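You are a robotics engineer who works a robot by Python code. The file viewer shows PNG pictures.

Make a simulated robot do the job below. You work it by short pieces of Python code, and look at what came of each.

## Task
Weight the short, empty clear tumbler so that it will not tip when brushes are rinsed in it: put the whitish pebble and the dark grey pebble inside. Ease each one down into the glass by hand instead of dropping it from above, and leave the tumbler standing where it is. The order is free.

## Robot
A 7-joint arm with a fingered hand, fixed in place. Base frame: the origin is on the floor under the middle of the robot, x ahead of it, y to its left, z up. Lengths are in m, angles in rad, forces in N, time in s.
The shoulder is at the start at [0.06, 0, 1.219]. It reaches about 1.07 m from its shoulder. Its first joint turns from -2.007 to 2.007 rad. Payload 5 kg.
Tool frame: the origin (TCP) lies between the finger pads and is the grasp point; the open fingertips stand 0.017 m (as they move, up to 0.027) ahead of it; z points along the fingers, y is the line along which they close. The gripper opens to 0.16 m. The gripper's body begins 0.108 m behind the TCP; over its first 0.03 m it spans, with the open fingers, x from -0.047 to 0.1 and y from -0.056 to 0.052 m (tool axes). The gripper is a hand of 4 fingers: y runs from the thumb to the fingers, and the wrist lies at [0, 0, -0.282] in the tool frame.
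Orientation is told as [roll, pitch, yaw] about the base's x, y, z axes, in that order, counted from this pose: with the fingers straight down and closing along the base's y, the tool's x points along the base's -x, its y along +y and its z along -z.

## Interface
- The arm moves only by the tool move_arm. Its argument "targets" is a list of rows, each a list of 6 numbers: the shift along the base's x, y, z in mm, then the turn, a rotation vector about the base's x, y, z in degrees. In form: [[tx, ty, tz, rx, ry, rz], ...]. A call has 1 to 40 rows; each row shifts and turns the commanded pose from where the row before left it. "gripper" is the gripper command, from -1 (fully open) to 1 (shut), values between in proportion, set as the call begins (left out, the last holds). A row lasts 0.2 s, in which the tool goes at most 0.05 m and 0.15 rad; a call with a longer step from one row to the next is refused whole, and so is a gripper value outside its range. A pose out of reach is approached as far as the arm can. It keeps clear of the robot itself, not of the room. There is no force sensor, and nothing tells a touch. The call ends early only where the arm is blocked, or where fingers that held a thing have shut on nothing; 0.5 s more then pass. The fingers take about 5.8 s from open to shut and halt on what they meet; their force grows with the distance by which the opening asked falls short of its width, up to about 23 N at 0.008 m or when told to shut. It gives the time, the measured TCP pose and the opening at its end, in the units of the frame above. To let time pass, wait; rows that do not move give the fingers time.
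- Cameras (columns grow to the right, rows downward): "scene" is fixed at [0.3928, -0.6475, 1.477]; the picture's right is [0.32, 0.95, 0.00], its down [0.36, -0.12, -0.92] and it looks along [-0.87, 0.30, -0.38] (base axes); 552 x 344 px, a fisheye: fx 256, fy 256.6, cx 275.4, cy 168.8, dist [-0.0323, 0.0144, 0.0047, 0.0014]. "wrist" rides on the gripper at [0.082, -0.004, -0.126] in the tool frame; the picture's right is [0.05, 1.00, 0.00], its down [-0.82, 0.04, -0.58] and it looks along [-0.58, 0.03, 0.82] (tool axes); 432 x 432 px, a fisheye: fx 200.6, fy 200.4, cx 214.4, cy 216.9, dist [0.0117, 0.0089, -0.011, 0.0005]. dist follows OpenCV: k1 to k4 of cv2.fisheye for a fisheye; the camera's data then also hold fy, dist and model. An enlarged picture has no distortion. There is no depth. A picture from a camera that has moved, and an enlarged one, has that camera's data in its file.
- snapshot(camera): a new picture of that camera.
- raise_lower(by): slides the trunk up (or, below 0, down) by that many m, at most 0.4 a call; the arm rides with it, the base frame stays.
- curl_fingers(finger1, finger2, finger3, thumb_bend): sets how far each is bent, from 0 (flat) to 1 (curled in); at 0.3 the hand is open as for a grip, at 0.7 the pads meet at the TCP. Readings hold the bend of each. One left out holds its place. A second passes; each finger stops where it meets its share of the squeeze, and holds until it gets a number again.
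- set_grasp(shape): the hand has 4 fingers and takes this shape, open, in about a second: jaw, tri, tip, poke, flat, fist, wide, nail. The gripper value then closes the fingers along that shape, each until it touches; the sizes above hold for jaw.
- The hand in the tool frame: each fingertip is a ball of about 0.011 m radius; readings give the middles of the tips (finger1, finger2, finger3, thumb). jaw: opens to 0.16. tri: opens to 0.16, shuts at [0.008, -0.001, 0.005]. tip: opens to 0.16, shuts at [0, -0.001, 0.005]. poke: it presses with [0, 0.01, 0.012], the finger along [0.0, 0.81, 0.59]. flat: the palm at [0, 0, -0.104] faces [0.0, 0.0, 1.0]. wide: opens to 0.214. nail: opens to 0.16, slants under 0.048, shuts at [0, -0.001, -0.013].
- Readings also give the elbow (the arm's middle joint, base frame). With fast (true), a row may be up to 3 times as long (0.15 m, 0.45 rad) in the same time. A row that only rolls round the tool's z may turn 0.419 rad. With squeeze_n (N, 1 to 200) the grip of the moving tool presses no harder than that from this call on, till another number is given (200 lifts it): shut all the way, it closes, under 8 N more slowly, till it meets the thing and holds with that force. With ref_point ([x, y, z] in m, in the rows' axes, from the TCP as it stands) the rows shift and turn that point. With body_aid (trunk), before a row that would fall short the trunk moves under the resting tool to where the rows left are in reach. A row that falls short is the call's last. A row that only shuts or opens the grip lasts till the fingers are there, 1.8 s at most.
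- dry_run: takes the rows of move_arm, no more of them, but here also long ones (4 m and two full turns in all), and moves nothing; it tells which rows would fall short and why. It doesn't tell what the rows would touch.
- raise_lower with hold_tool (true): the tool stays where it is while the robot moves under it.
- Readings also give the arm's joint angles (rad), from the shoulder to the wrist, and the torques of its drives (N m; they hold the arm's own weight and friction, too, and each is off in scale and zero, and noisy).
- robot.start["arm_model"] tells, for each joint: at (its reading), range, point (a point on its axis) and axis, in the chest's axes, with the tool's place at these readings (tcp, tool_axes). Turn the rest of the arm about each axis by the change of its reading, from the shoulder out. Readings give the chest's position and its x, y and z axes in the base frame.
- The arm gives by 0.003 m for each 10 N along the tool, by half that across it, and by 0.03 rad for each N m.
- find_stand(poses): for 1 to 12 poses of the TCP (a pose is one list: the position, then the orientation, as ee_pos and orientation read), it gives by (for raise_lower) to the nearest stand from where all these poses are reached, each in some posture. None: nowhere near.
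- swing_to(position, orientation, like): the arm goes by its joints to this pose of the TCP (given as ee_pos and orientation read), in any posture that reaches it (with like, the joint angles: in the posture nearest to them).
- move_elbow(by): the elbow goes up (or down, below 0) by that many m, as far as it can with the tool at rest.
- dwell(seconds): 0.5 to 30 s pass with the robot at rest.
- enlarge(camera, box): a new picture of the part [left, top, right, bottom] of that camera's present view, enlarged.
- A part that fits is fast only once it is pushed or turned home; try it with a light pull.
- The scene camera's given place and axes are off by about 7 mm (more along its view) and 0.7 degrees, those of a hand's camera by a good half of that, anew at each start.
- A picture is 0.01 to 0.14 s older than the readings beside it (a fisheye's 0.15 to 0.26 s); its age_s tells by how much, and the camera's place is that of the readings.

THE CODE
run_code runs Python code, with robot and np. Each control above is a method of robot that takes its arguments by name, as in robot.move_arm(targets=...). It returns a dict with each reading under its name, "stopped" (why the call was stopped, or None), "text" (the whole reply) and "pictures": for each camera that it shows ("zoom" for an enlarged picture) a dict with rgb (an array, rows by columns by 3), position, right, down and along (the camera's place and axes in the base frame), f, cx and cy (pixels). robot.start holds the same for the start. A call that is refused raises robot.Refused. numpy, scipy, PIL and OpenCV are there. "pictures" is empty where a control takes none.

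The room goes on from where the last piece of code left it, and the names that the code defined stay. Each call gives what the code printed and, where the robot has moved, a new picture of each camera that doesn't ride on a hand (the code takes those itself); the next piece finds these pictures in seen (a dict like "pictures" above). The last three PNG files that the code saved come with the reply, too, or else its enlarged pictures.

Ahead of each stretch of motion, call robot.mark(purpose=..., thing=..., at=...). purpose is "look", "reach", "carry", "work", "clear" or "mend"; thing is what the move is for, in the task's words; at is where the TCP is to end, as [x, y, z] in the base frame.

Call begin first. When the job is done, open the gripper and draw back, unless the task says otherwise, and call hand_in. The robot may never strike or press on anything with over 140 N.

Request:
begin()

```text
The code runs in /workdir/runs/start0.
time: 0.0
ee_pos: [-0.0977, -0.5375, 1.0827]
orientation: [0.0, 0.001, 0.001]
width: 0.16
shape: jaw
bend: [0.3, 0.3, 0.3, 0.3]
fingertips: [[0.0297, 0.0896, 0.0074], [0.0006, 0.0899, 0.0074], [-0.0299, 0.0903, 0.0069], [-0.001, -0.0916, 0.0039]]
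joint angles: [1.562, 0.49, -0.38, 1.689, -0.112, 1.176, 2.374]
joint torques: [-0.46, -23.85, -2.14, -10.42, 0.02, 0.11, -0.13]
elbow: [0.0478, -0.2159, 1.542]
trunk travel left (down, up): [-0.828, 0.162]
chest position: [-0.0008, -0.0004, 1.2192]
chest axes: [[1.0, 0.0, 0.0], [0.0, 1.0, 0.0001], [0.0, -0.0001, 1.0]]
at 0 s; pictures: scene
```

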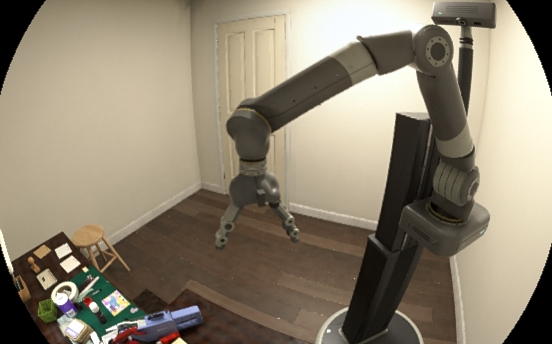

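```python
from PIL import Image
import json
s=robot.start
print({k:v for k,v in s.items() if k not in('pictures','text')})
print({k:v for k,v in s['pictures']['scene'].items() if k!='rgb'})
r=robot.enlarge(camera='scene',box=[0,220,200,344]); print(r['text']); z0=r['pictures']['zoom']; Image.fromarray(z0['rgb']).save('z0.png')
r=robot.snapshot(camera='wrist'); w0=r['pictures']['wrist']; Image.fromarray(w0['rgb']).resize((864,864),Image.LANCZOS).save('w0.png')
print({k:v for k,v in w0.items() if k!='rgb'})
print({k:v for k,v in z0.items() if k!='rgb'})
```

```text
{'stopped': None, 'time': 0.0, 'ee_pos': [-0.0977, -0.5375, 1.0827], 'orientation': [0.0, 0.001, 0.001], 'width': 0.16, 'shape': 'jaw', 'bend': [0.3, 0.3, 0.3, 0.3], 'fingertips': [[0.0297, 0.0896, 0.0074], [0.0006, 0.0899, 0.0074], [-0.0299, 0.0903, 0.0069], [-0.001, -0.0916, 0.0039]], 'joint angles': [1.562, 0.49, -0.38, 1.689, -0.112, 1.176, 2.374], 'joint torques': [-0.46, -23.85, -2.14, -10.42, 0.02, 0.11, -0.13], 'elbow': [0.0478, -0.2159, 1.542], 'trunk travel left (down, up)': [-0.828, 0.162], 'chest position': [-0.0008, -0.0004, 1.2192], 'chest axes': [[1.0, 0.0, 0.0], [0.0, 1.0, 0.0001], [0.0, -0.0001, 1.0]], 'arm_model': {'at': [1.56259, 0.49044, -0.38066, 1.68878, -0.1124, 1.17653, 2.37435], 'range': [[-1.95477, 1.95477], [-0.31416, 2.70526], [-2.56563, 2.56563], [0.03491, 2.56563], [-2.86234, 2.86234], [-2.86234, 2.86234], [-3.00197, 3.00197]], 'point': [[0.06, 0.0001, -0.0999], [0.06, 0.0002, 0.0001], [0.0605, -0.0545, 0.1025], [0.0471, -0.2145, 0.3241], [-0.0001, -0.3326, 0.289], [-0.0971, -0.536, 0.1452], [-0.097, -0.536, 0.0752]], 'axis': [[0.0, -0.0001, -1.0], [1.0, 0.0082, 0.0], [0.0039, -0.4709, 0.8822], [0.9311, -0.3202, -0.175], [-0.3628, -0.7609, -0.538], [0.6235, -0.6013, -0.4997], [0.0003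, -0.0004, -1.0]], 'slides': [False, False, False, False, False, False, False], 'tcp': [-0.097, -0.5361, -0.1365], 'tool_axes': [[-1.0, 0.0, -0.0003], [0.0, 1.0, -0.0004], [0.0003, -0.0004, -1.0]]}}
{'position': array([ 0.3928, -0.6475,  1.477 ]), 'right': array([0.3248, 0.9458, 0.    ]), 'down': array([ 0.3604, -0.1237, -0.9246]), 'along': array([-0.8745,  0.3003, -0.381 ]), 'f': 256.0, 'cx': 275.4, 'cy': 168.8, 'fy': 256.6, 'dist': array([-0.0323,  0.0144,  0.0047,  0.0014]), 'model': 'fisheye', 'age_s': 0.181}
1.11 times; it has an f, cx and cy of its own
{'position': array([-0.1787, -0.5398,  1.2076]), 'right': array([-5.140e-02,  9.987e-01, -6.000e-04]), 'down': array([0.8157, 0.0423, 0.5768]), 'along': array([ 0.5761,  0.0292, -0.8168]), 'f': 200.6, 'cx': 214.4, 'cy': 216.9, 'fy': 200.4, 'dist': array([ 0.0117,  0.0089, -0.011 ,  0.0005]), 'model': 'fisheye', 'age_s': 0.177}
{'position': array([ 0.3928, -0.6475,  1.477 ]), 'right': array([0.3248, 0.9458, 0.    ]), 'down': array([ 0.3604, -0.1237, -0.9246]), 'along': array([-0.8745,  0.3003, -0.381 ]), 'f': 285.3, 'cx': 611.6, 'cy': -59.9, 'age_s': 0.181}
at 0 s; pictures: z0.png, w0.png
```

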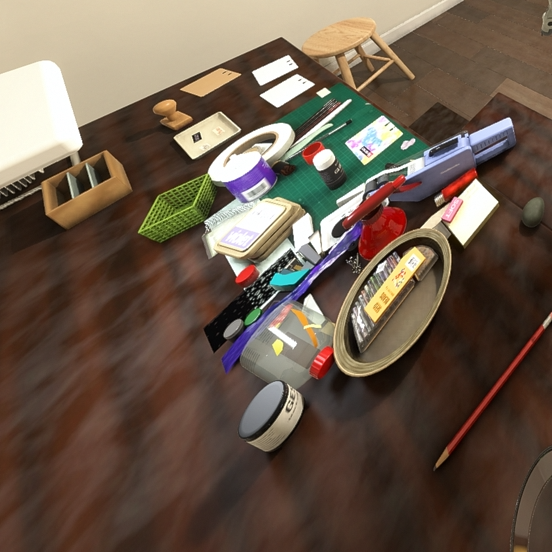

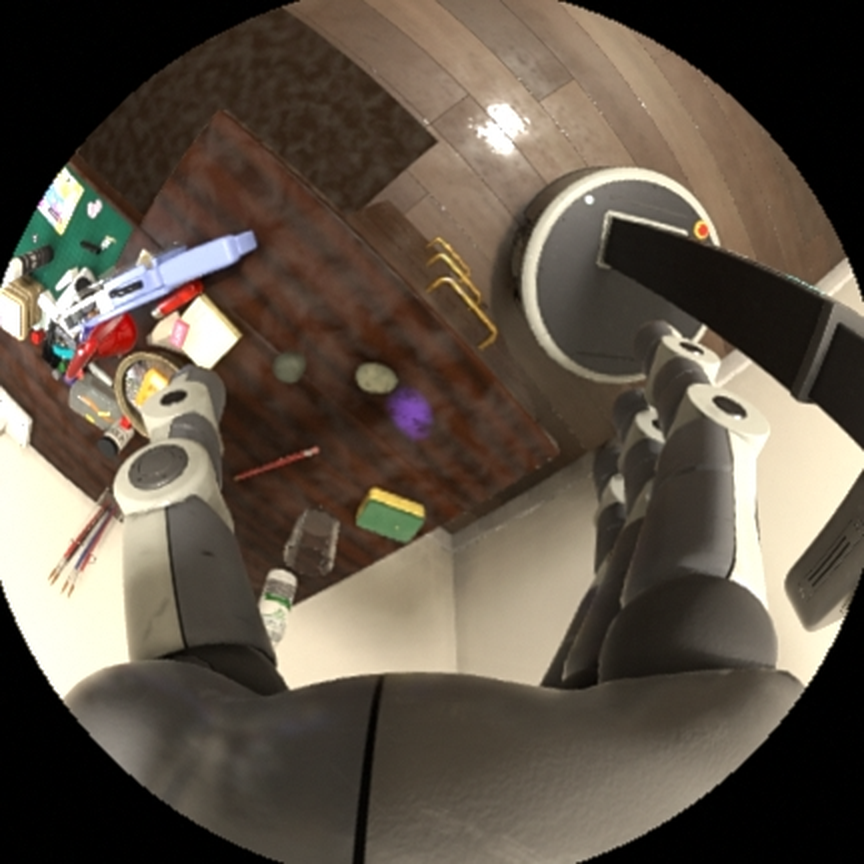

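```python
def Z(cam,box,name):
    r=robot.enlarge(camera=cam,box=box); z=r['pictures']['zoom']
    im=Image.fromarray(z['rgb']); im.resize((im.width*2,im.height*2),Image.LANCZOS).save(name+'.png')
    print(name,r['text'],z['rgb'].shape,{k:(np.round(v,4).tolist() if not isinstance(v,str) else v) for k,v in z.items() if k!='rgb'})
    return z
z1=Z('wrist',[110,160,230,280],'z1')
z2=Z('wrist',[115,240,195,320],'z2')
z3=Z('scene',[150,280,300,344],'z3')
```

```text
z1 3.17 times; it has an f, cx and cy of its own (432, 432, 3) {'position': [-0.1787, -0.5398, 1.2076], 'right': [-0.0514, 0.9987, -0.0006], 'down': [0.8157, 0.0423, 0.5768], 'along': [0.5761, 0.0292, -0.8168], 'f': 636.2, 'cx': 378.7, 'cy': 204.1, 'age_s': 0.177}
z2 4.29 times; it has an f, cx and cy of its own (432, 432, 3) {'position': [-0.1787, -0.5398, 1.2076], 'right': [-0.0514, 0.9987, -0.0006], 'down': [0.8157, 0.0423, 0.5768], 'along': [0.5761, 0.0292, -0.8168], 'f': 860.0, 'cx': 513.9, 'cy': -100.1, 'age_s': 0.177}
z3 2.75 times; it has an f, cx and cy of its own (552, 552, 3) {'position': [0.3928, -0.6475, 1.477], 'right': [0.3248, 0.9458, 0.0], 'down': [0.3604, -0.1237, -0.9246], 'along': [-0.8745, 0.3003, -0.381], 'f': 705.2, 'cx': 469.4, 'cy': -216.2, 'age_s': 0.181}
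at 0 s; pictures: z1.png, z2.png, z3.png
```

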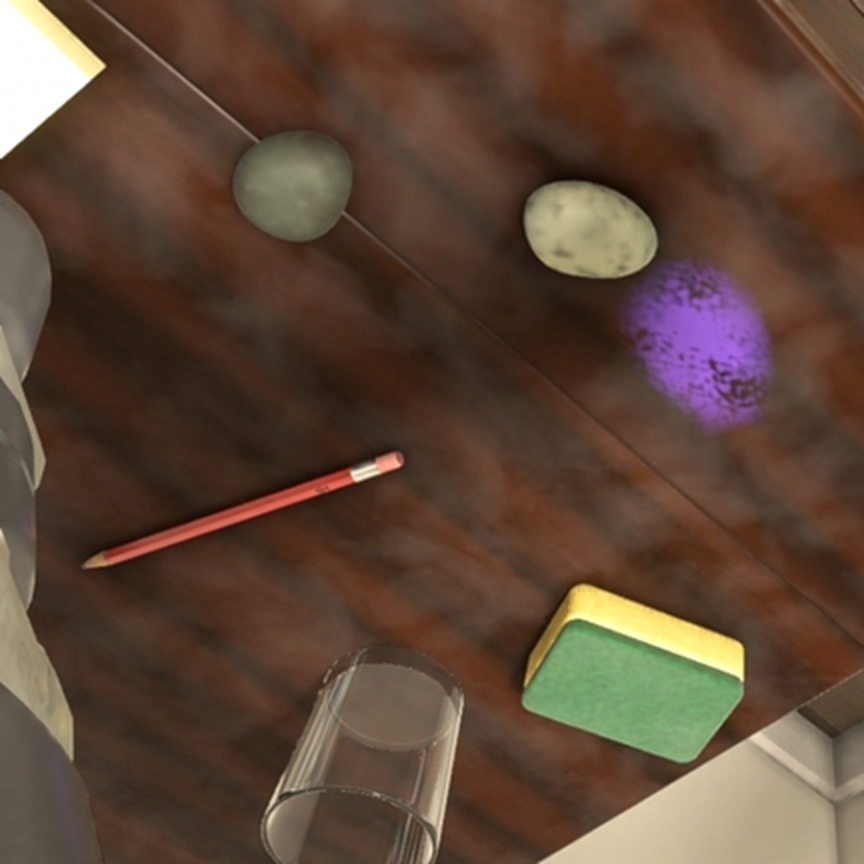

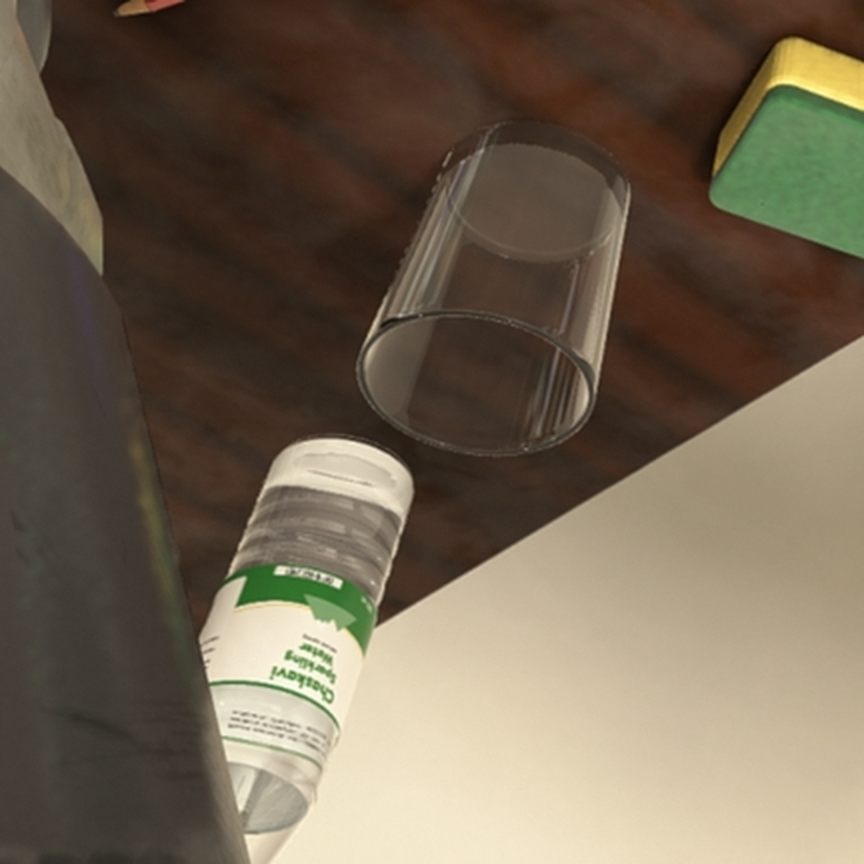

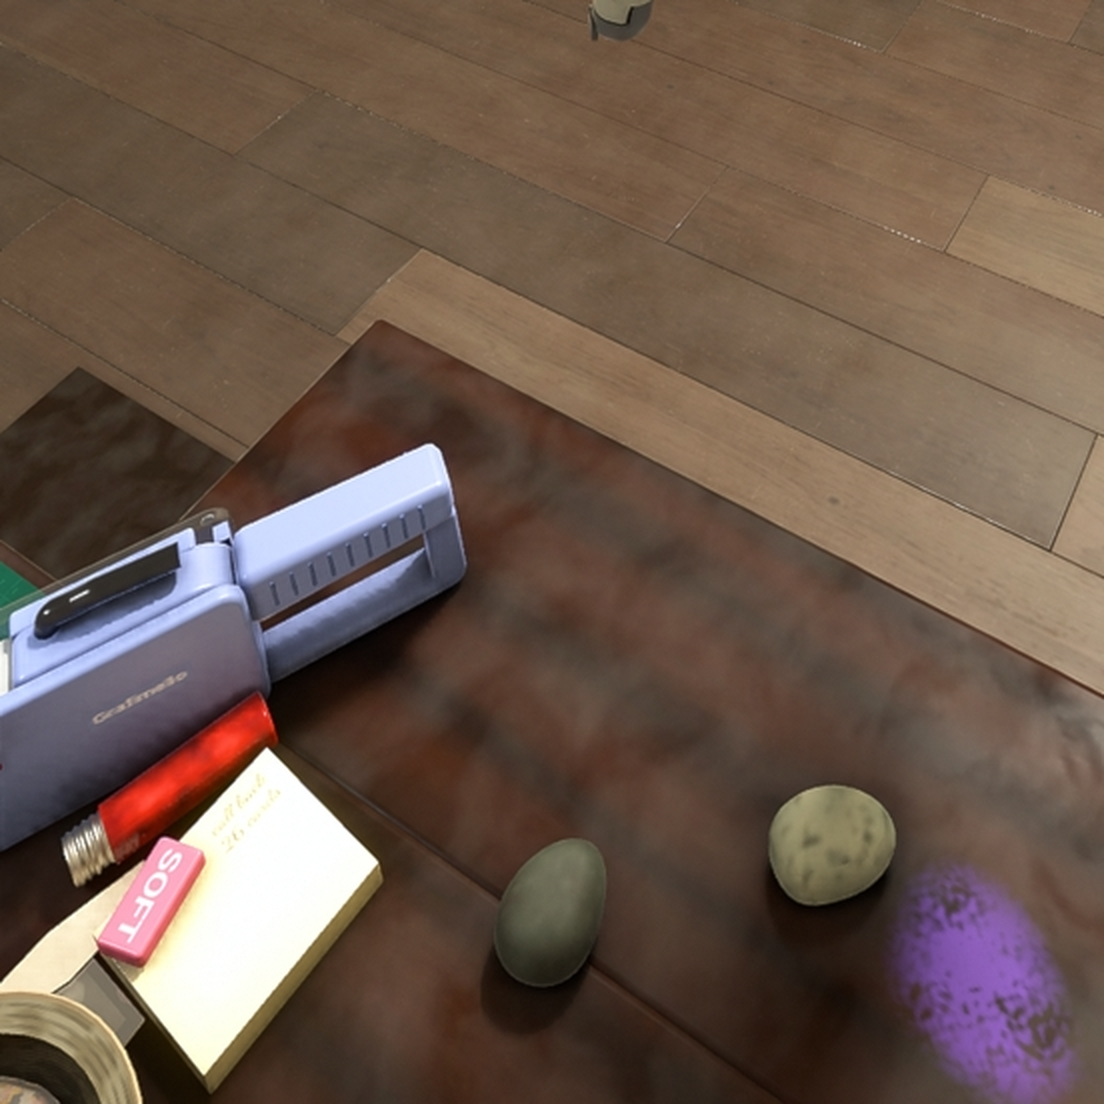

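```python
import cv2
def ray(p,u,v):
    if p.get('model')=='fisheye':
        K=np.array([[p['f'],0,p['cx']],[0,p['fy'],p['cy']],[0,0,1.]])
        x,y=cv2.fisheye.undistortPoints(np.array([[[u,v]]],float),K,np.array(p['dist'],float))[0,0]
    else:
        x=(u-p['cx'])/p['f']; y=(v-p['cy'])/p['f']
    d=np.array(p['right'])*x+np.array(p['down'])*y+np.array(p['along'])
    return np.array(p['position'],float),d/np.linalg.norm(d)
def ray2(p,u,v): return ray(p,(u+.5)/2-.5,(v+.5)/2-.5)
def tri(*rs):
    A=np.zeros((3,3));b=np.zeros(3)
    for o,d in rs:
        M=np.eye(3)-np.outer(d,d);A+=M;b+=M@o
    X=np.linalg.solve(A,b)
    return X,[round(float(np.linalg.norm(np.cross(X-o,d))),4) for o,d in rs]
def onz(r,z):
    o,d=r; return o+d*(z-o[2])/d[2]
def proj(p,X):
    X=np.atleast_2d(X)-np.array(p['position'])
    c=np.stack([X@p['right'],X@p['down'],X@p['along']],1)
    if p.get('model')=='fisheye':
        r=np.hypot(c[:,0],c[:,1]);th=np.arctan2(r,c[:,2]);k=p['dist']
        td=th*(1+k[0]*th**2+k[1]*th**4+k[2]*th**6+k[3]*th**8)
        return np.stack([p['f']*td*c[:,0]/r+p['cx'],p['fy']*td*c[:,1]/r+p['cy']],1)
    return np.stack([p['f']*c[:,0]/c[:,2]+p['cx'],p['f']*c[:,1]/c[:,2]+p['cy']],1)
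np.set_printoptions(precision=4,suppress=True)
print('dark',tri(ray2(z1,293,185),ray2(z3,551,912)))
print('white',tri(ray2(z1,590,229),ray2(z3,831,845)))
print('pad corner',tri(ray2(z1,105,66),ray2(z3,382,880)))
print('table corner',tri(ray2(w0,221,110),ray2(z3,379,320)))
print('pencil tip',tri(ray2(z1,81,568),ray(z0,434,470)))
z4=Z('wrist',[10,200,110,300],'z4')
z5=Z('wrist',[60,50,290,280],'z5')
```

```text
dark (array([ 0.0401, -0.6981,  0.7654]), [0.007, 0.007])
white (array([ 0.0548, -0.5866,  0.762 ]), [0.0072, 0.0072])
pad corner (array([ 0.001 , -0.7633,  0.7549]), [0.0066, 0.0066])
table corner (array([-0.281 , -0.7687,  0.7562]), [0.0054, 0.0054])
pencil tip (array([ 0.2499, -0.833 ,  0.756 ]), [0.0076, 0.0076])
z4 1.79 times; it has an f, cx and cy of its own (432, 432, 3) {'position': [-0.1787, -0.5398, 1.2076], 'right': [-0.0514, 0.9987, -0.0006], 'down': [0.8157, 0.0423, 0.5768], 'along': [0.5761, 0.0292, -0.8168], 'f': 358.7, 'cx': 637.1, 'cy': 109.8, 'age_s': 0.177}
z5 0.81 times; it has an f, cx and cy of its own (432, 432, 3) {'position': [-0.1787, -0.5398, 1.2076], 'right': [-0.0514, 0.9987, -0.0006], 'down': [0.8157, 0.0423, 0.5768], 'along': [0.5761, 0.0292, -0.8168], 'f': 161.8, 'cx': 346.8, 'cy': 346.8, 'age_s': 0.177}
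at 0 s; pictures: z4.png, z5.png
```

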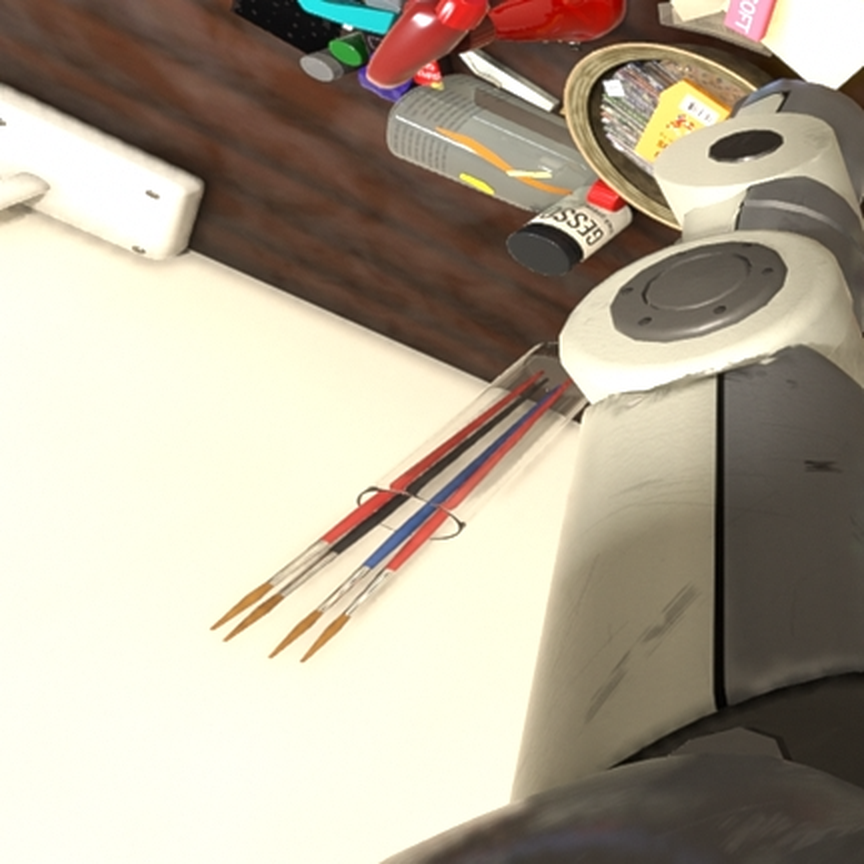

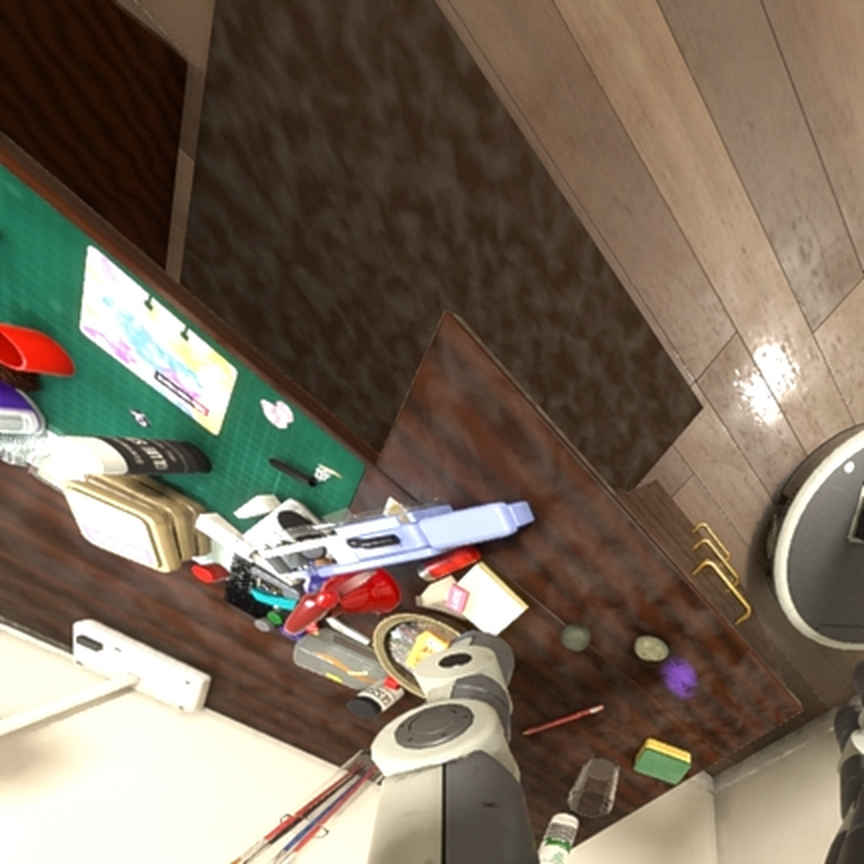

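```python
from scipy.optimize import least_squares
rim=[(357,370),(362,345),(385,322),(450,310),(520,321),(570,346),(598,392),(585,425),(550,447),(497,456),(440,447),(385,418)]
def circ(P):
    P=np.array(P)[:,:2];A=np.c_[2*P,np.ones(len(P))];b=(P**2).sum(1);s=np.linalg.lstsq(A,b,rcond=None)[0]
    R=np.sqrt(s[2]+s[0]**2+s[1]**2);return s[:2],round(R,4),round(np.std(np.linalg.norm(P-s[:2],axis=1)),4)
for z in (0.83,0.84,0.85,0.86,0.87): print(z,circ([onz(ray2(z2,*q),z) for q in rim]))
bot=[(447,185),(470,155),(520,144),(580,162),(614,205),(600,243),(550,261),(490,250),(458,222)]
for z in (0.755,0.76,0.765): print('inner bottom',z,circ([onz(ray2(z2,*q),z) for q in bot]))
ob=[(445,157),(470,133),(520,120),(575,131),(615,158),(631,190)]
print('outer bottom',circ([onz(ray2(z2,*q),.75) for q in ob]))
print('bottle',circ([onz(ray2(z2,*q),.75) for q in [(270,465),(295,442),(335,435),(380,447),(410,475)]]))
print('sponge',[onz(ray2(z1,*q),.78) for q in [(575,620),(742,680),(692,762),(523,703)]])
print('brush glass', onz(ray2(z4,570,370),.75))
print('table corners', onz(ray2(z5,447,312),.75),onz(ray2(z5,803,709),.75), onz(ray2(z1,540,863),.75), onz(ray2(z4,490,383),.75),onz(ray2(z4,190,250),.75))
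print(onz(ray(z0,530,500),.85))
z6=Z('scene',[205,150,310,255],'z6')
z7=Z('scene',[60,300,260,344],'z7')
```

```text
0.83 (array([ 0.3506, -0.708 ]), np.float64(0.0418), np.float64(0.0005))
0.84 (array([ 0.3366, -0.7035]), np.float64(0.0407), np.float64(0.0005))
0.85 (array([ 0.3226, -0.6991]), np.float64(0.0396), np.float64(0.0005))
0.86 (array([ 0.3086, -0.6946]), np.float64(0.0385), np.float64(0.0005))
0.87 (array([ 0.2946, -0.6902]), np.float64(0.0374), np.float64(0.0004))
inner bottom 0.755 (array([ 0.3413, -0.7058]), np.float64(0.0327), np.float64(0.0006))
inner bottom 0.76 (array([ 0.3356, -0.7039]), np.float64(0.0323), np.float64(0.0006))
inner bottom 0.765 (array([ 0.3298, -0.7021]), np.float64(0.0319), np.float64(0.0006))
outer bottom (array([ 0.3369, -0.704 ]), np.float64(0.0362), np.float64(0.0002))
bottle (array([ 0.5334, -0.8133]), np.float64(0.0312), np.float64(0.0006))
sponge [array([ 0.2477, -0.6035,  0.78  ]), array([ 0.2839, -0.5239,  0.78  ]), array([ 0.3457, -0.5468,  0.78  ]), array([ 0.3058, -0.6308,  0.78  ])]
brush glass [ 0.3456 -1.1601  0.75  ]
table corners [-0.285  -0.7792  0.75  ] [ 0.1665 -0.3272  0.75  ] [ 0.4777 -0.6347  0.75  ] [ 0.3673 -1.2435  0.75  ] [ 0.2188 -1.3945  0.75  ]
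[ 0.3185 -0.7083  0.85  ]
z6 4.93 times; it has an f, cx and cy of its own (552, 552, 3) {'position': [0.3928, -0.6475, 1.477], 'right': [0.3248, 0.9458, 0.0], 'down': [0.3604, -0.1237, -0.9246], 'along': [-0.8745, 0.3003, -0.381], 'f': 1261.5, 'cx': 372.8, 'cy': 95.8, 'age_s': 0.181}
z7 1.51 times; it has an f, cx and cy of its own (552, 552, 3) {'position': [0.3928, -0.6475, 1.477], 'right': [0.3248, 0.9458, 0.0], 'down': [0.3604, -0.1237, -0.9246], 'along': [-0.8745, 0.3003, -0.381], 'f': 386.8, 'cx': 577.7, 'cy': -68.2, 'age_s': 0.181}
at 0 s; pictures: z6.png, z7.png
```

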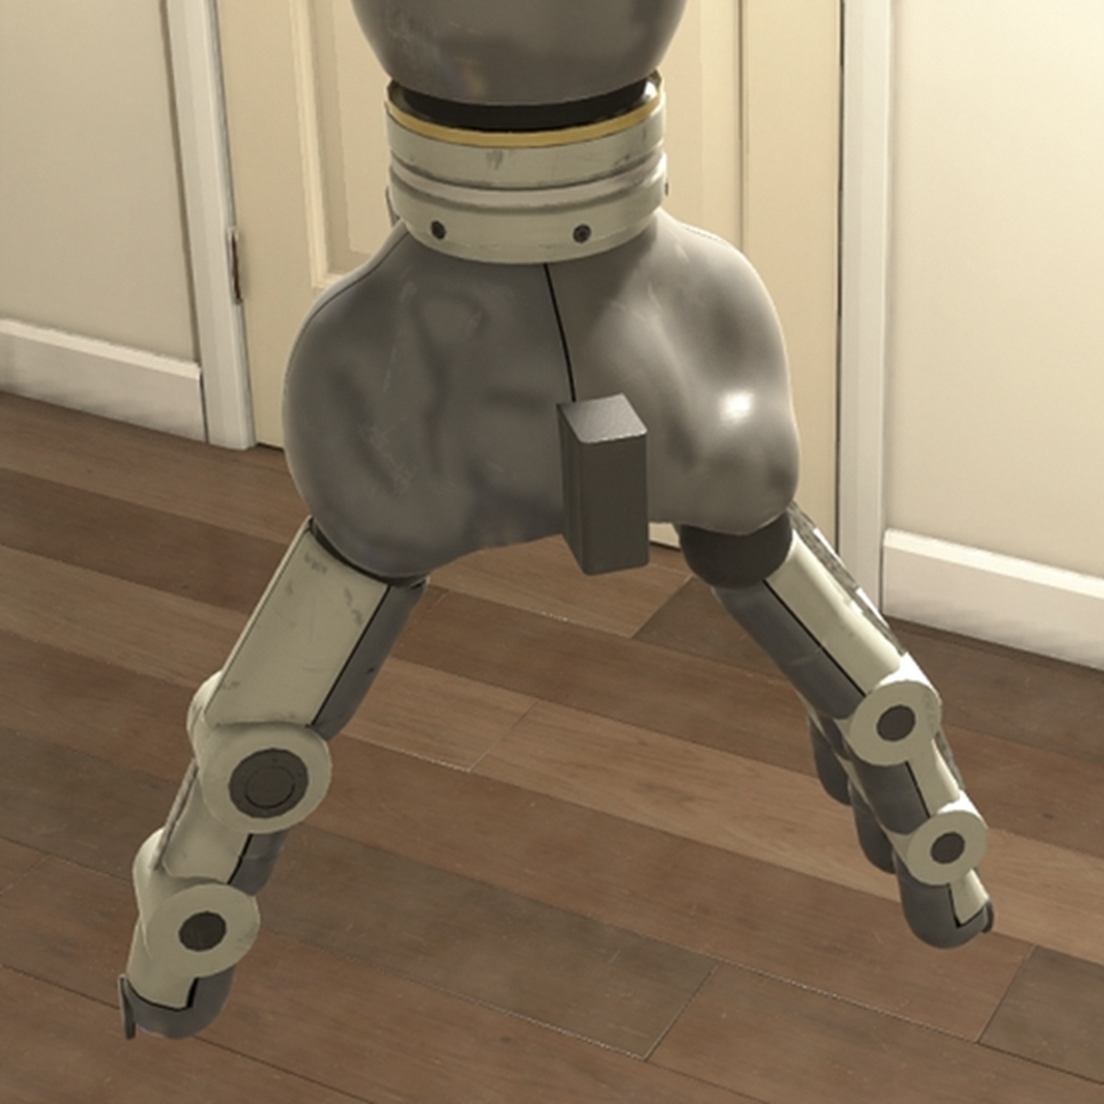

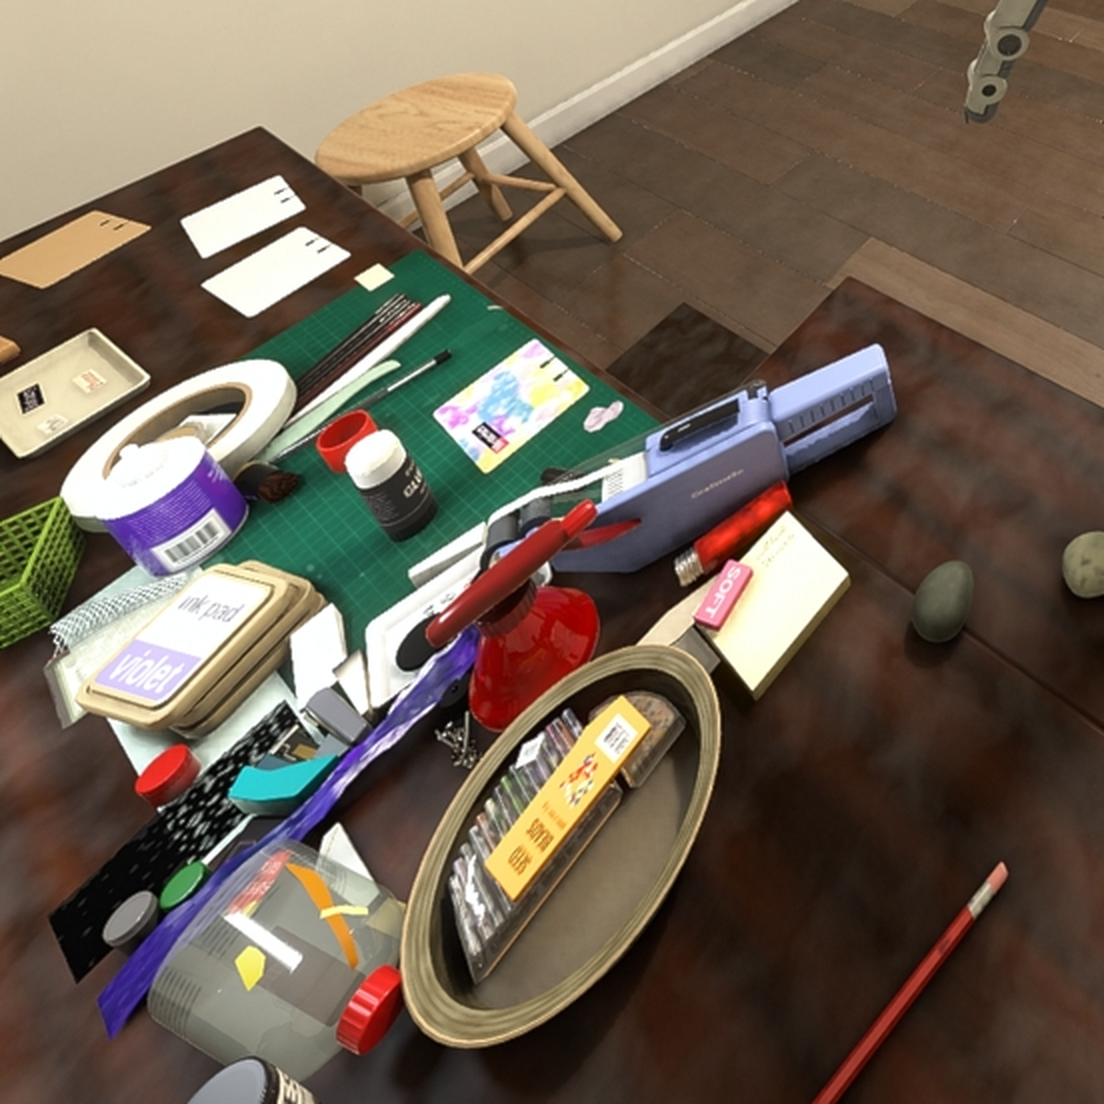

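```python
sc=robot.start['pictures']['scene']
def ZA(cam,pic,X,half,name):
    u,v=proj(pic,X)[0]
    H,W=pic['rgb'].shape[:2]
    box=[max(0,u-half),max(0,v-half),min(W,u+half),min(H,v+half)]
    return Z(cam,[int(round(b)) for b in box],name)
Pd=np.array([0.040,-0.703,0.765]);Pw=np.array([0.055,-0.592,0.763])
print(proj(sc,[Pd,Pw]))
ad=ZA('wrist',w0,Pd,18,'ad');aw=ZA('wrist',w0,Pw,18,'aw')
ag=ZA('wrist',w0,[0.3366,-0.7035,0.80],24,'ag')
```

```text
[[216.538  358.7903]
 [255.3435 355.5368]]
ad 8.03 times; it has an f, cx and cy of its own (432, 432, 3) {'position': [-0.1787, -0.5398, 1.2076], 'right': [-0.0514, 0.9987, -0.0006], 'down': [0.8157, 0.0423, 0.5768], 'along': [0.5761, 0.0292, -0.8168], 'f': 1611.6, 'cx': 801.1, 'cy': 499.7, 'age_s': 0.177}
aw 8.03 times; it has an f, cx and cy of its own (432, 432, 3) {'position': [-0.1787, -0.5398, 1.2076], 'right': [-0.0514, 0.9987, -0.0006], 'down': [0.8157, 0.0423, 0.5768], 'along': [0.5761, 0.0292, -0.8168], 'f': 1611.6, 'cx': 425.7, 'cy': 438.0, 'age_s': 0.177}
ag 7.60 times; it has an f, cx and cy of its own (432, 432, 3) {'position': [-0.1787, -0.5398, 1.2076], 'right': [-0.0514, 0.9987, -0.0006], 'down': [0.8157, 0.0423, 0.5768], 'along': [0.5761, 0.0292, -0.8168], 'f': 1524.5, 'cx': 689.7, 'cy': -231.7, 'age_s': 0.177}
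at 0 s; pictures: ad.png, aw.png, ag.png
```

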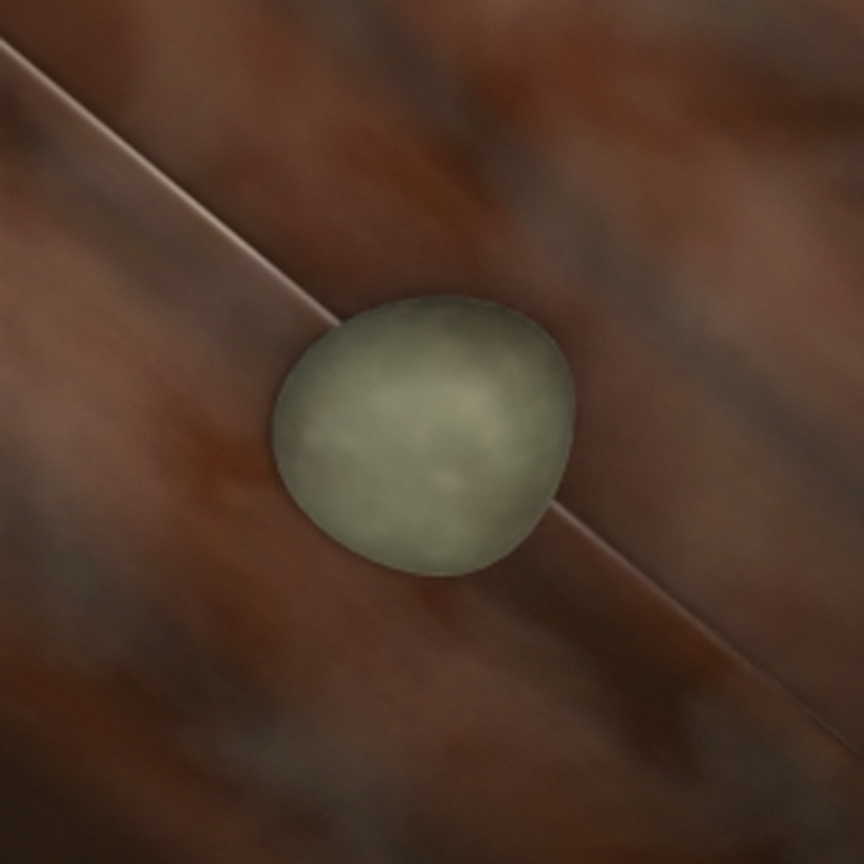

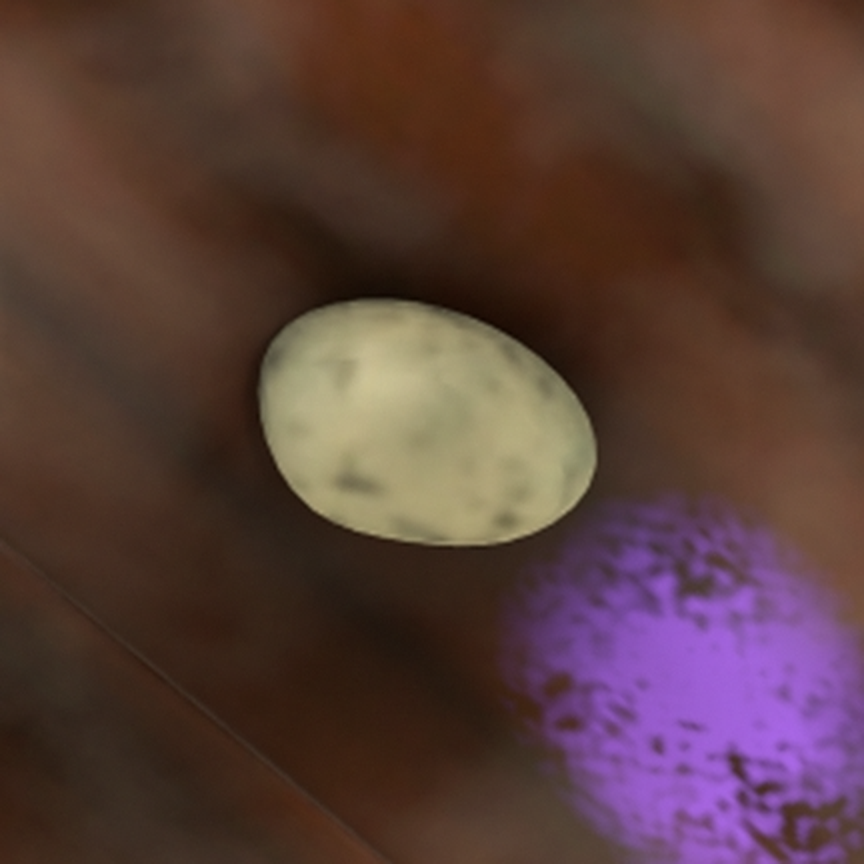

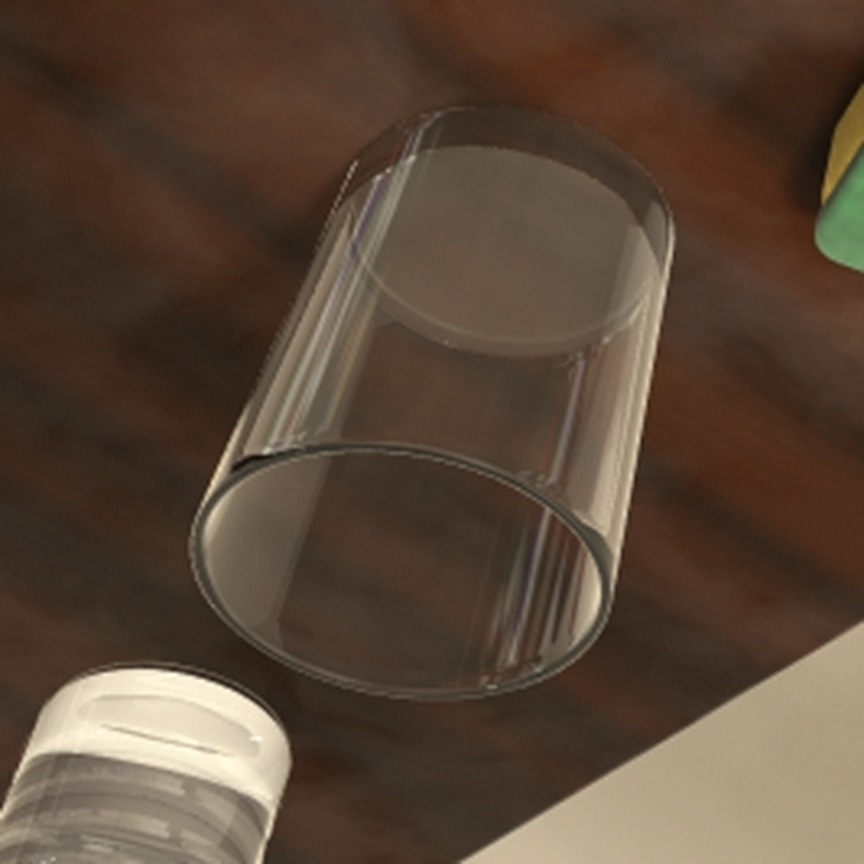

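```python
from scipy.spatial.transform import Rotation as Rot
from scipy import ndimage as ndi
def outline(p,seed,thr=0.88):
    a=cv2.GaussianBlur(p['rgb'].astype(np.float32),(0,0),0.8)
    m=(a[...,1]+1)/(a[...,0]+1)>thr
    m=ndi.binary_opening(m,iterations=3)
    l,n=ndi.label(m);m=ndi.binary_fill_holes(l==l[int(seed[1]),int(seed[0])])
    c=max(cv2.findContours(m.astype(np.uint8),cv2.RETR_EXTERNAL,cv2.CHAIN_APPROX_NONE)[0],key=len)[:,0]
    return c[::4]
def fit_ell(views,c0,free=True):
    R=[(np.array(p['position']),np.array([ray(p,*q)[1] for q in c])) for p,c in views]
    def res(x):
        M=np.diag(1/x[3:6])@Rot.from_euler('z',x[6]).as_matrix().T
        out=[]
        for i,(o,D) in enumerate(R):
            off=x[7+3*(i-1):10+3*(i-1)] if i else 0
            oo=M@(o-x[:3]-off);DD=D@M.T;DD/=np.linalg.norm(DD,axis=1)[:,None]
            out.append((np.linalg.norm(np.cross(DD,oo),axis=1)-1)*0.018)
        out.append(x[7:]*0.02)
        return np.concatenate(out)
    best=None
    for y in (0,.8,1.6,2.4):
        s=least_squares(res,np.r_[c0,.025,.018,.014,y,np.zeros(3*(len(views)-1))],x_scale=np.r_[[.01]*6,1,[.01]*(3*(len(views)-1))])
        if best is None or s.cost<best.cost: best=s
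    x=best.x;print('c',x[:3],'dia',2*x[3:6],'yaw',np.degrees(x[6])%180,'off',x[7:],'rms',np.sqrt(np.mean(best.fun**2)));return x
cd1=outline(ad,(215,218));cw1=outline(aw,(215,212));cd2=outline(z3,(275,456));cw2=outline(z3,(415,422),.85)
ed=fit_ell([(ad,cd1),(z3,cd2)],Pd);ew=fit_ell([(aw,cw1),(z3,cw2)],Pw)
ro=[(191,545),(200,505),(235,468),(300,447),(360,443),(440,452),(520,480),(580,525),(613,595),(598,640),(550,678),(490,697),(430,701),(350,690),(270,657),(215,607)]
ri=[(204,545),(215,505),(250,475),(300,457),(360,452),(440,462),(520,491),(575,533),(601,595),(585,635),(545,665),(490,684),(430,688),(350,677),(275,645),(225,600)]
print(circ([onz(ray2(ag,*q),.84) for q in ro]),circ([onz(ray2(ag,*q),.84) for q in ri]))
def onx(r,x):
    o,d=r;return o+d*(x-o[0])/d[0]
ee=np.array(robot.start['ee_pos'])
for n,q,dx in [('f j1',(896,722),.042),('f j1 edge',(938,722),.042),('f j2',(947,845),.041),('f j2 edge',(984,845),.041),('f tip',(945,903),.03),('f tip e',(993,915),.03),('f base',(735,535),.03),('t j1',(268,783),.016),('t j1 e',(329,783),.016),('t j2',(202,930),.014),('t j2e',(259,930),.014),('t tip',(175,985),0),('t tip e',(120,985),0),('t base',(375,520),0)]:
    P=onx(ray2(z6,*q),ee[0]+dx)-ee;print(n,round(P[1],4),round(-P[2],4))
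```

```text
c [ 0.0337 -0.7006  0.7765] dia [0.0383 0.0455 0.0291] yaw 38.87728371321248 off [ 0.0078  0.0095 -0.0117] rms 0.0005544819944688956
c [ 0.068  -0.5974  0.7345] dia [0.0318 0.0562 0.0548] yaw 163.20391813593335 off [-0.0093  0.0182  0.0325] rms 0.0008450445742594722
(array([ 0.3375, -0.7039]), np.float64(0.0405), np.float64(0.0004)) (array([ 0.3367, -0.7037]), np.float64(0.0374), np.float64(0.0005))
f j1 0.0802 -0.0634
f j1 edge 0.0906 -0.061
f j2 0.0945 -0.0252
f j2 edge 0.1041 -0.0229
f tip 0.0995 0.001
f tip e 0.1126 0.008
f base 0.0455 -0.1122
t j1 -0.0587 -0.0614
t j1 e -0.0453 -0.0583
t j2 -0.0758 -0.0244
t j2e -0.0633 -0.0211
t tip -0.0822 0.0003
t tip e -0.0944 -0.003
t base -0.0287 -0.1135
at 0 s; pictures: none, as the robot has not moved
```

```python
def Zq(cam,box):
    return robot.enlarge(camera=cam,box=[int(round(b)) for b in box])['pictures']['zoom']
V={}
V[0]=dict(st=robot.start,w=w0,tiles=[Zq('wrist',b) for b in ([70,100,170,200],[130,150,230,250],[110,210,200,300],[170,220,240,290],[90,40,170,120],[200,100,290,190],[220,180,300,260])]+[z1,z2,ag,ad,aw],
  hand=[Zq('wrist',b) for b in ([50,170,140,260],[290,150,390,250])])
R0=np.diag([-1.,1,-1])
def Rtool(st): return Rot.from_euler('xyz',st['orientation']).as_matrix()@R0
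def Rdes(yaw,tilt):  # tilt>0: finger side (+y tool) lower
    return Rot.from_euler('z',yaw,degrees=True).as_matrix()@Rot.from_euler('x',-tilt,degrees=True).as_matrix()@R0
print(Rdes(0,35))
def rows_from(p0,Ra,poses):
    out=[]
    for p,R in poses:
        out.append(np.r_[(np.array(p)-p0)*1000,Rot.from_matrix(R@Ra.T).as_rotvec(degrees=True)].tolist());p0=np.array(p);Ra=R
    return out
cp=np.array(robot.start['ee_pos']);cR=Rtool(robot.start)
G=np.array([0.337,-0.704])
poses=[([0.055,-0.59,0.87],Rdes(71,0)),([0.055,-0.59,0.775],Rdes(71,0)),([0.055,-0.59,0.87],Rdes(71,0)),([0.355,-0.69,0.85],Rdes(100,40)),([0.355,-0.69,0.79],Rdes(100,-10)),([0.355,-0.69,0.9],Rdes(100,-10)),([0.04,-0.70,0.87],Rdes(129,0)),([0.04,-0.70,0.775],Rdes(129,0))]
print(robot.dry_run(targets=rows_from(cp,cR,poses))['text'])
for i,h in enumerate(V[0]['hand']): Image.fromarray(h['rgb']).resize((864,864),Image.LANCZOS).save(f'h{i}.png')
```

```text
[[-1.      0.      0.    ]
 [ 0.      0.8192 -0.5736]
 [ 0.     -0.5736 -0.8192]]
every row is in reach
fingertips at the last pose, as now bent (base frame): [[-0.01, -0.779, 0.768], [-0.029, -0.755, 0.768], [-0.048, -0.732, 0.768], [0.112, -0.641, 0.771]]
at 0 s; pictures: scene, h0.png, h1.png
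```

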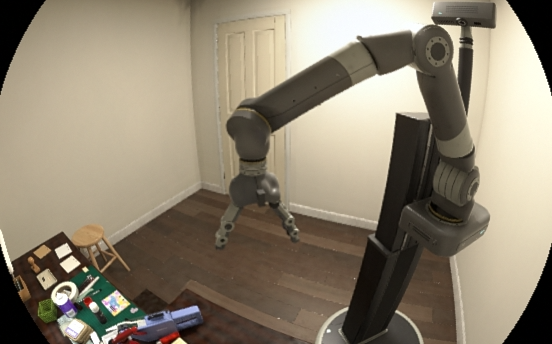

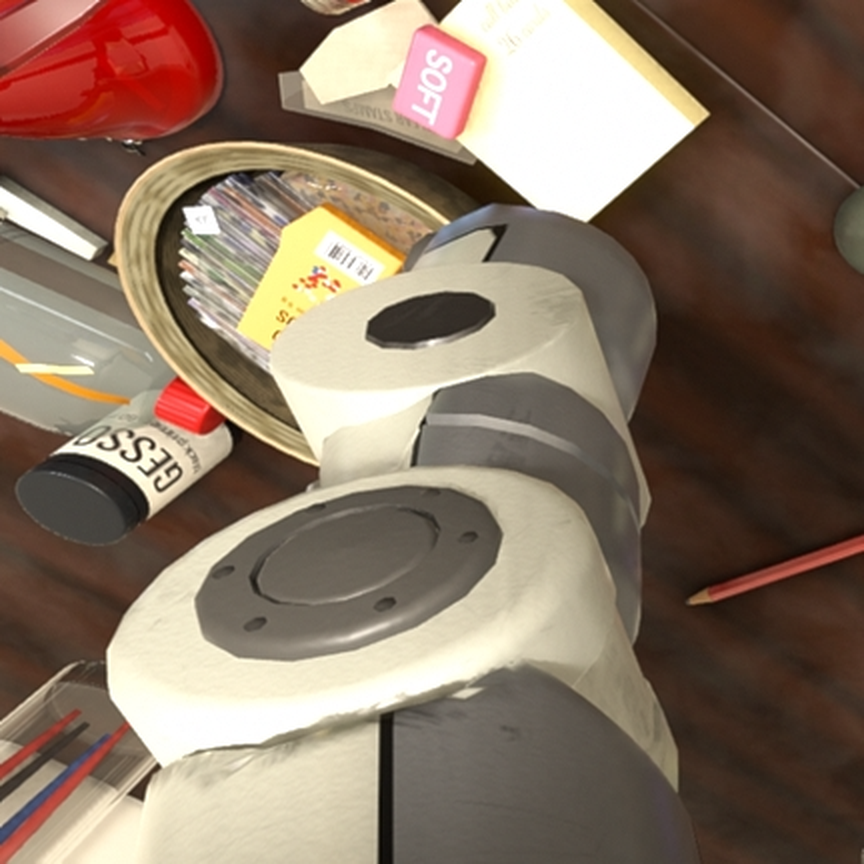

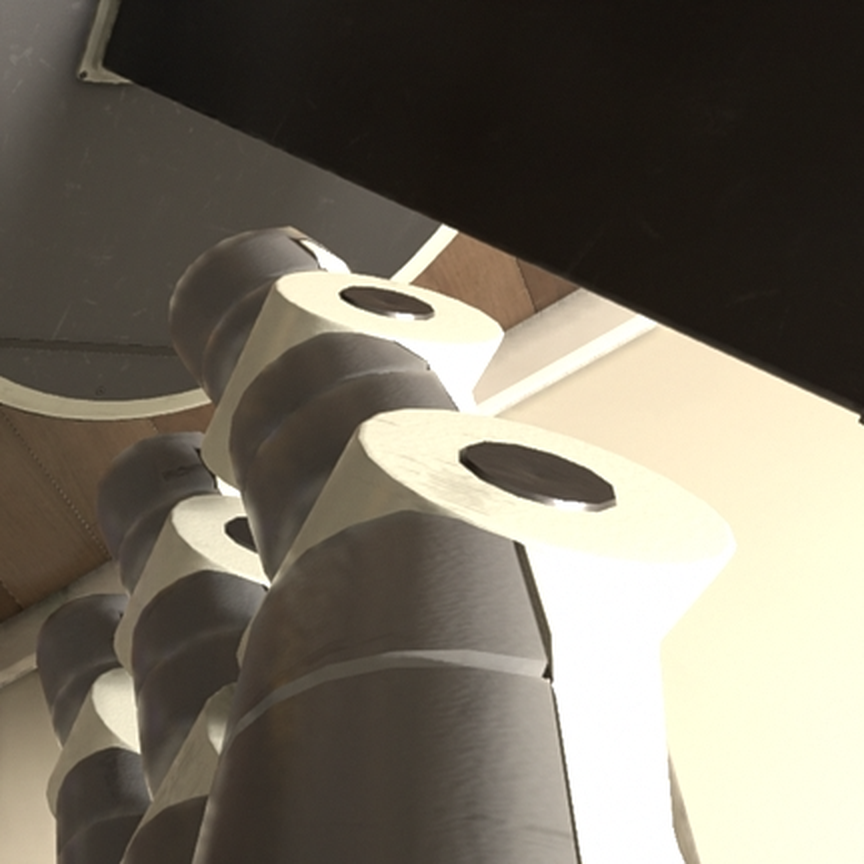

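```python
from scipy.spatial.transform import Slerp
LOG=[]
def show(r):
    print({k:r.get(k) for k in ('stopped','time','ee_pos','orientation','width','bend','fingertips','joint angles','joint torques')})
def go(poses,**kw):
    global cp,cR,last
    r=robot.move_arm(targets=rows_from(cp,cR,poses),**kw)
    cp=np.array(poses[-1][0],float);cR=poses[-1][1];last=r;LOG.append(r);show(r);return r
def line(p,R,n,p0=None,Ra=None,ease=True):
    p0=cp if p0 is None else np.array(p0);Ra=cR if Ra is None else Ra
    S=Slerp([0,1],Rot.from_matrix([Ra,R]));out=[]
    for i in range(1,n+1):
        t=i/n;s=0.5*t+0.5*(3*t*t-2*t**3) if ease else t
        out.append((p0+(np.array(p)-p0)*s,S(min(s,1)).as_matrix()))
    return out
cR=Rdes(0,0)
robot.mark(purpose='reach',thing='whitish pebble',at=[0.059,-0.581,0.777])
r=robot.set_grasp(shape='tri');show(r);LOG.append(r)
r=go(line([0.059,-0.581,0.885],Rdes(71,0),17),gripper=0.27)
w1=robot.snapshot(camera='wrist');st1=w1;w1=w1['pictures']['wrist']
print(st1['text'])
Image.fromarray(w1['rgb']).resize((864,864),Image.LANCZOS).save('w1.png')
s1=Z('scene',[200,250,330,344],'s1')
```

```text
{'stopped': None, 'time': 0.9, 'ee_pos': [-0.0977, -0.5375, 1.0827], 'orientation': [0.0, 0.001, 0.001], 'width': 0.16, 'bend': [0.3, 0.3, 0.01, 0.28], 'fingertips': [[0.0297, 0.0896, 0.0074], [0.0006, 0.0899, 0.0074], [-0.0297, 0.1245, -0.0143], [0.0001, -0.0925, 0.0042]], 'joint angles': [1.562, 0.49, -0.38, 1.689, -0.112, 1.176, 2.374], 'joint torques': [0.99, -24.01, -3.39, -10.65, -0.11, 0.22, -0.19]}
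{'stopped': None, 'time': 4.8, 'ee_pos': [0.0613, -0.5788, 0.8839], 'orientation': [0.005, -0.001, 1.239], 'width': 0.058, 'bend': [0.56, 0.56, 0.01, 0.56], 'fingertips': [[0.0296, 0.0397, 0.006], [0.0, 0.039, 0.0058], [-0.03, 0.125, -0.0153], [-0.0008, -0.0418, 0.0034]], 'joint angles': [1.559, 0.819, -0.014, 1.672, -0.185, 0.759, 1.698], 'joint torques': [0.73, -29.45, -0.2, -8.01, -0.12, -0.14, -0.11]}
taken
s1 3.40 times; it has an f, cx and cy of its own (552, 552, 3) {'position': [0.3928, -0.6475, 1.477], 'right': [0.3248, 0.9458, 0.0], 'down': [0.3604, -0.1237, -0.9246], 'along': [-0.8745, 0.3003, -0.381], 'f': 869.7, 'cx': 322.7, 'cy': -241.3, 'age_s': 0.164}
at 5 s; pictures: scene, w1.png, s1.png
```

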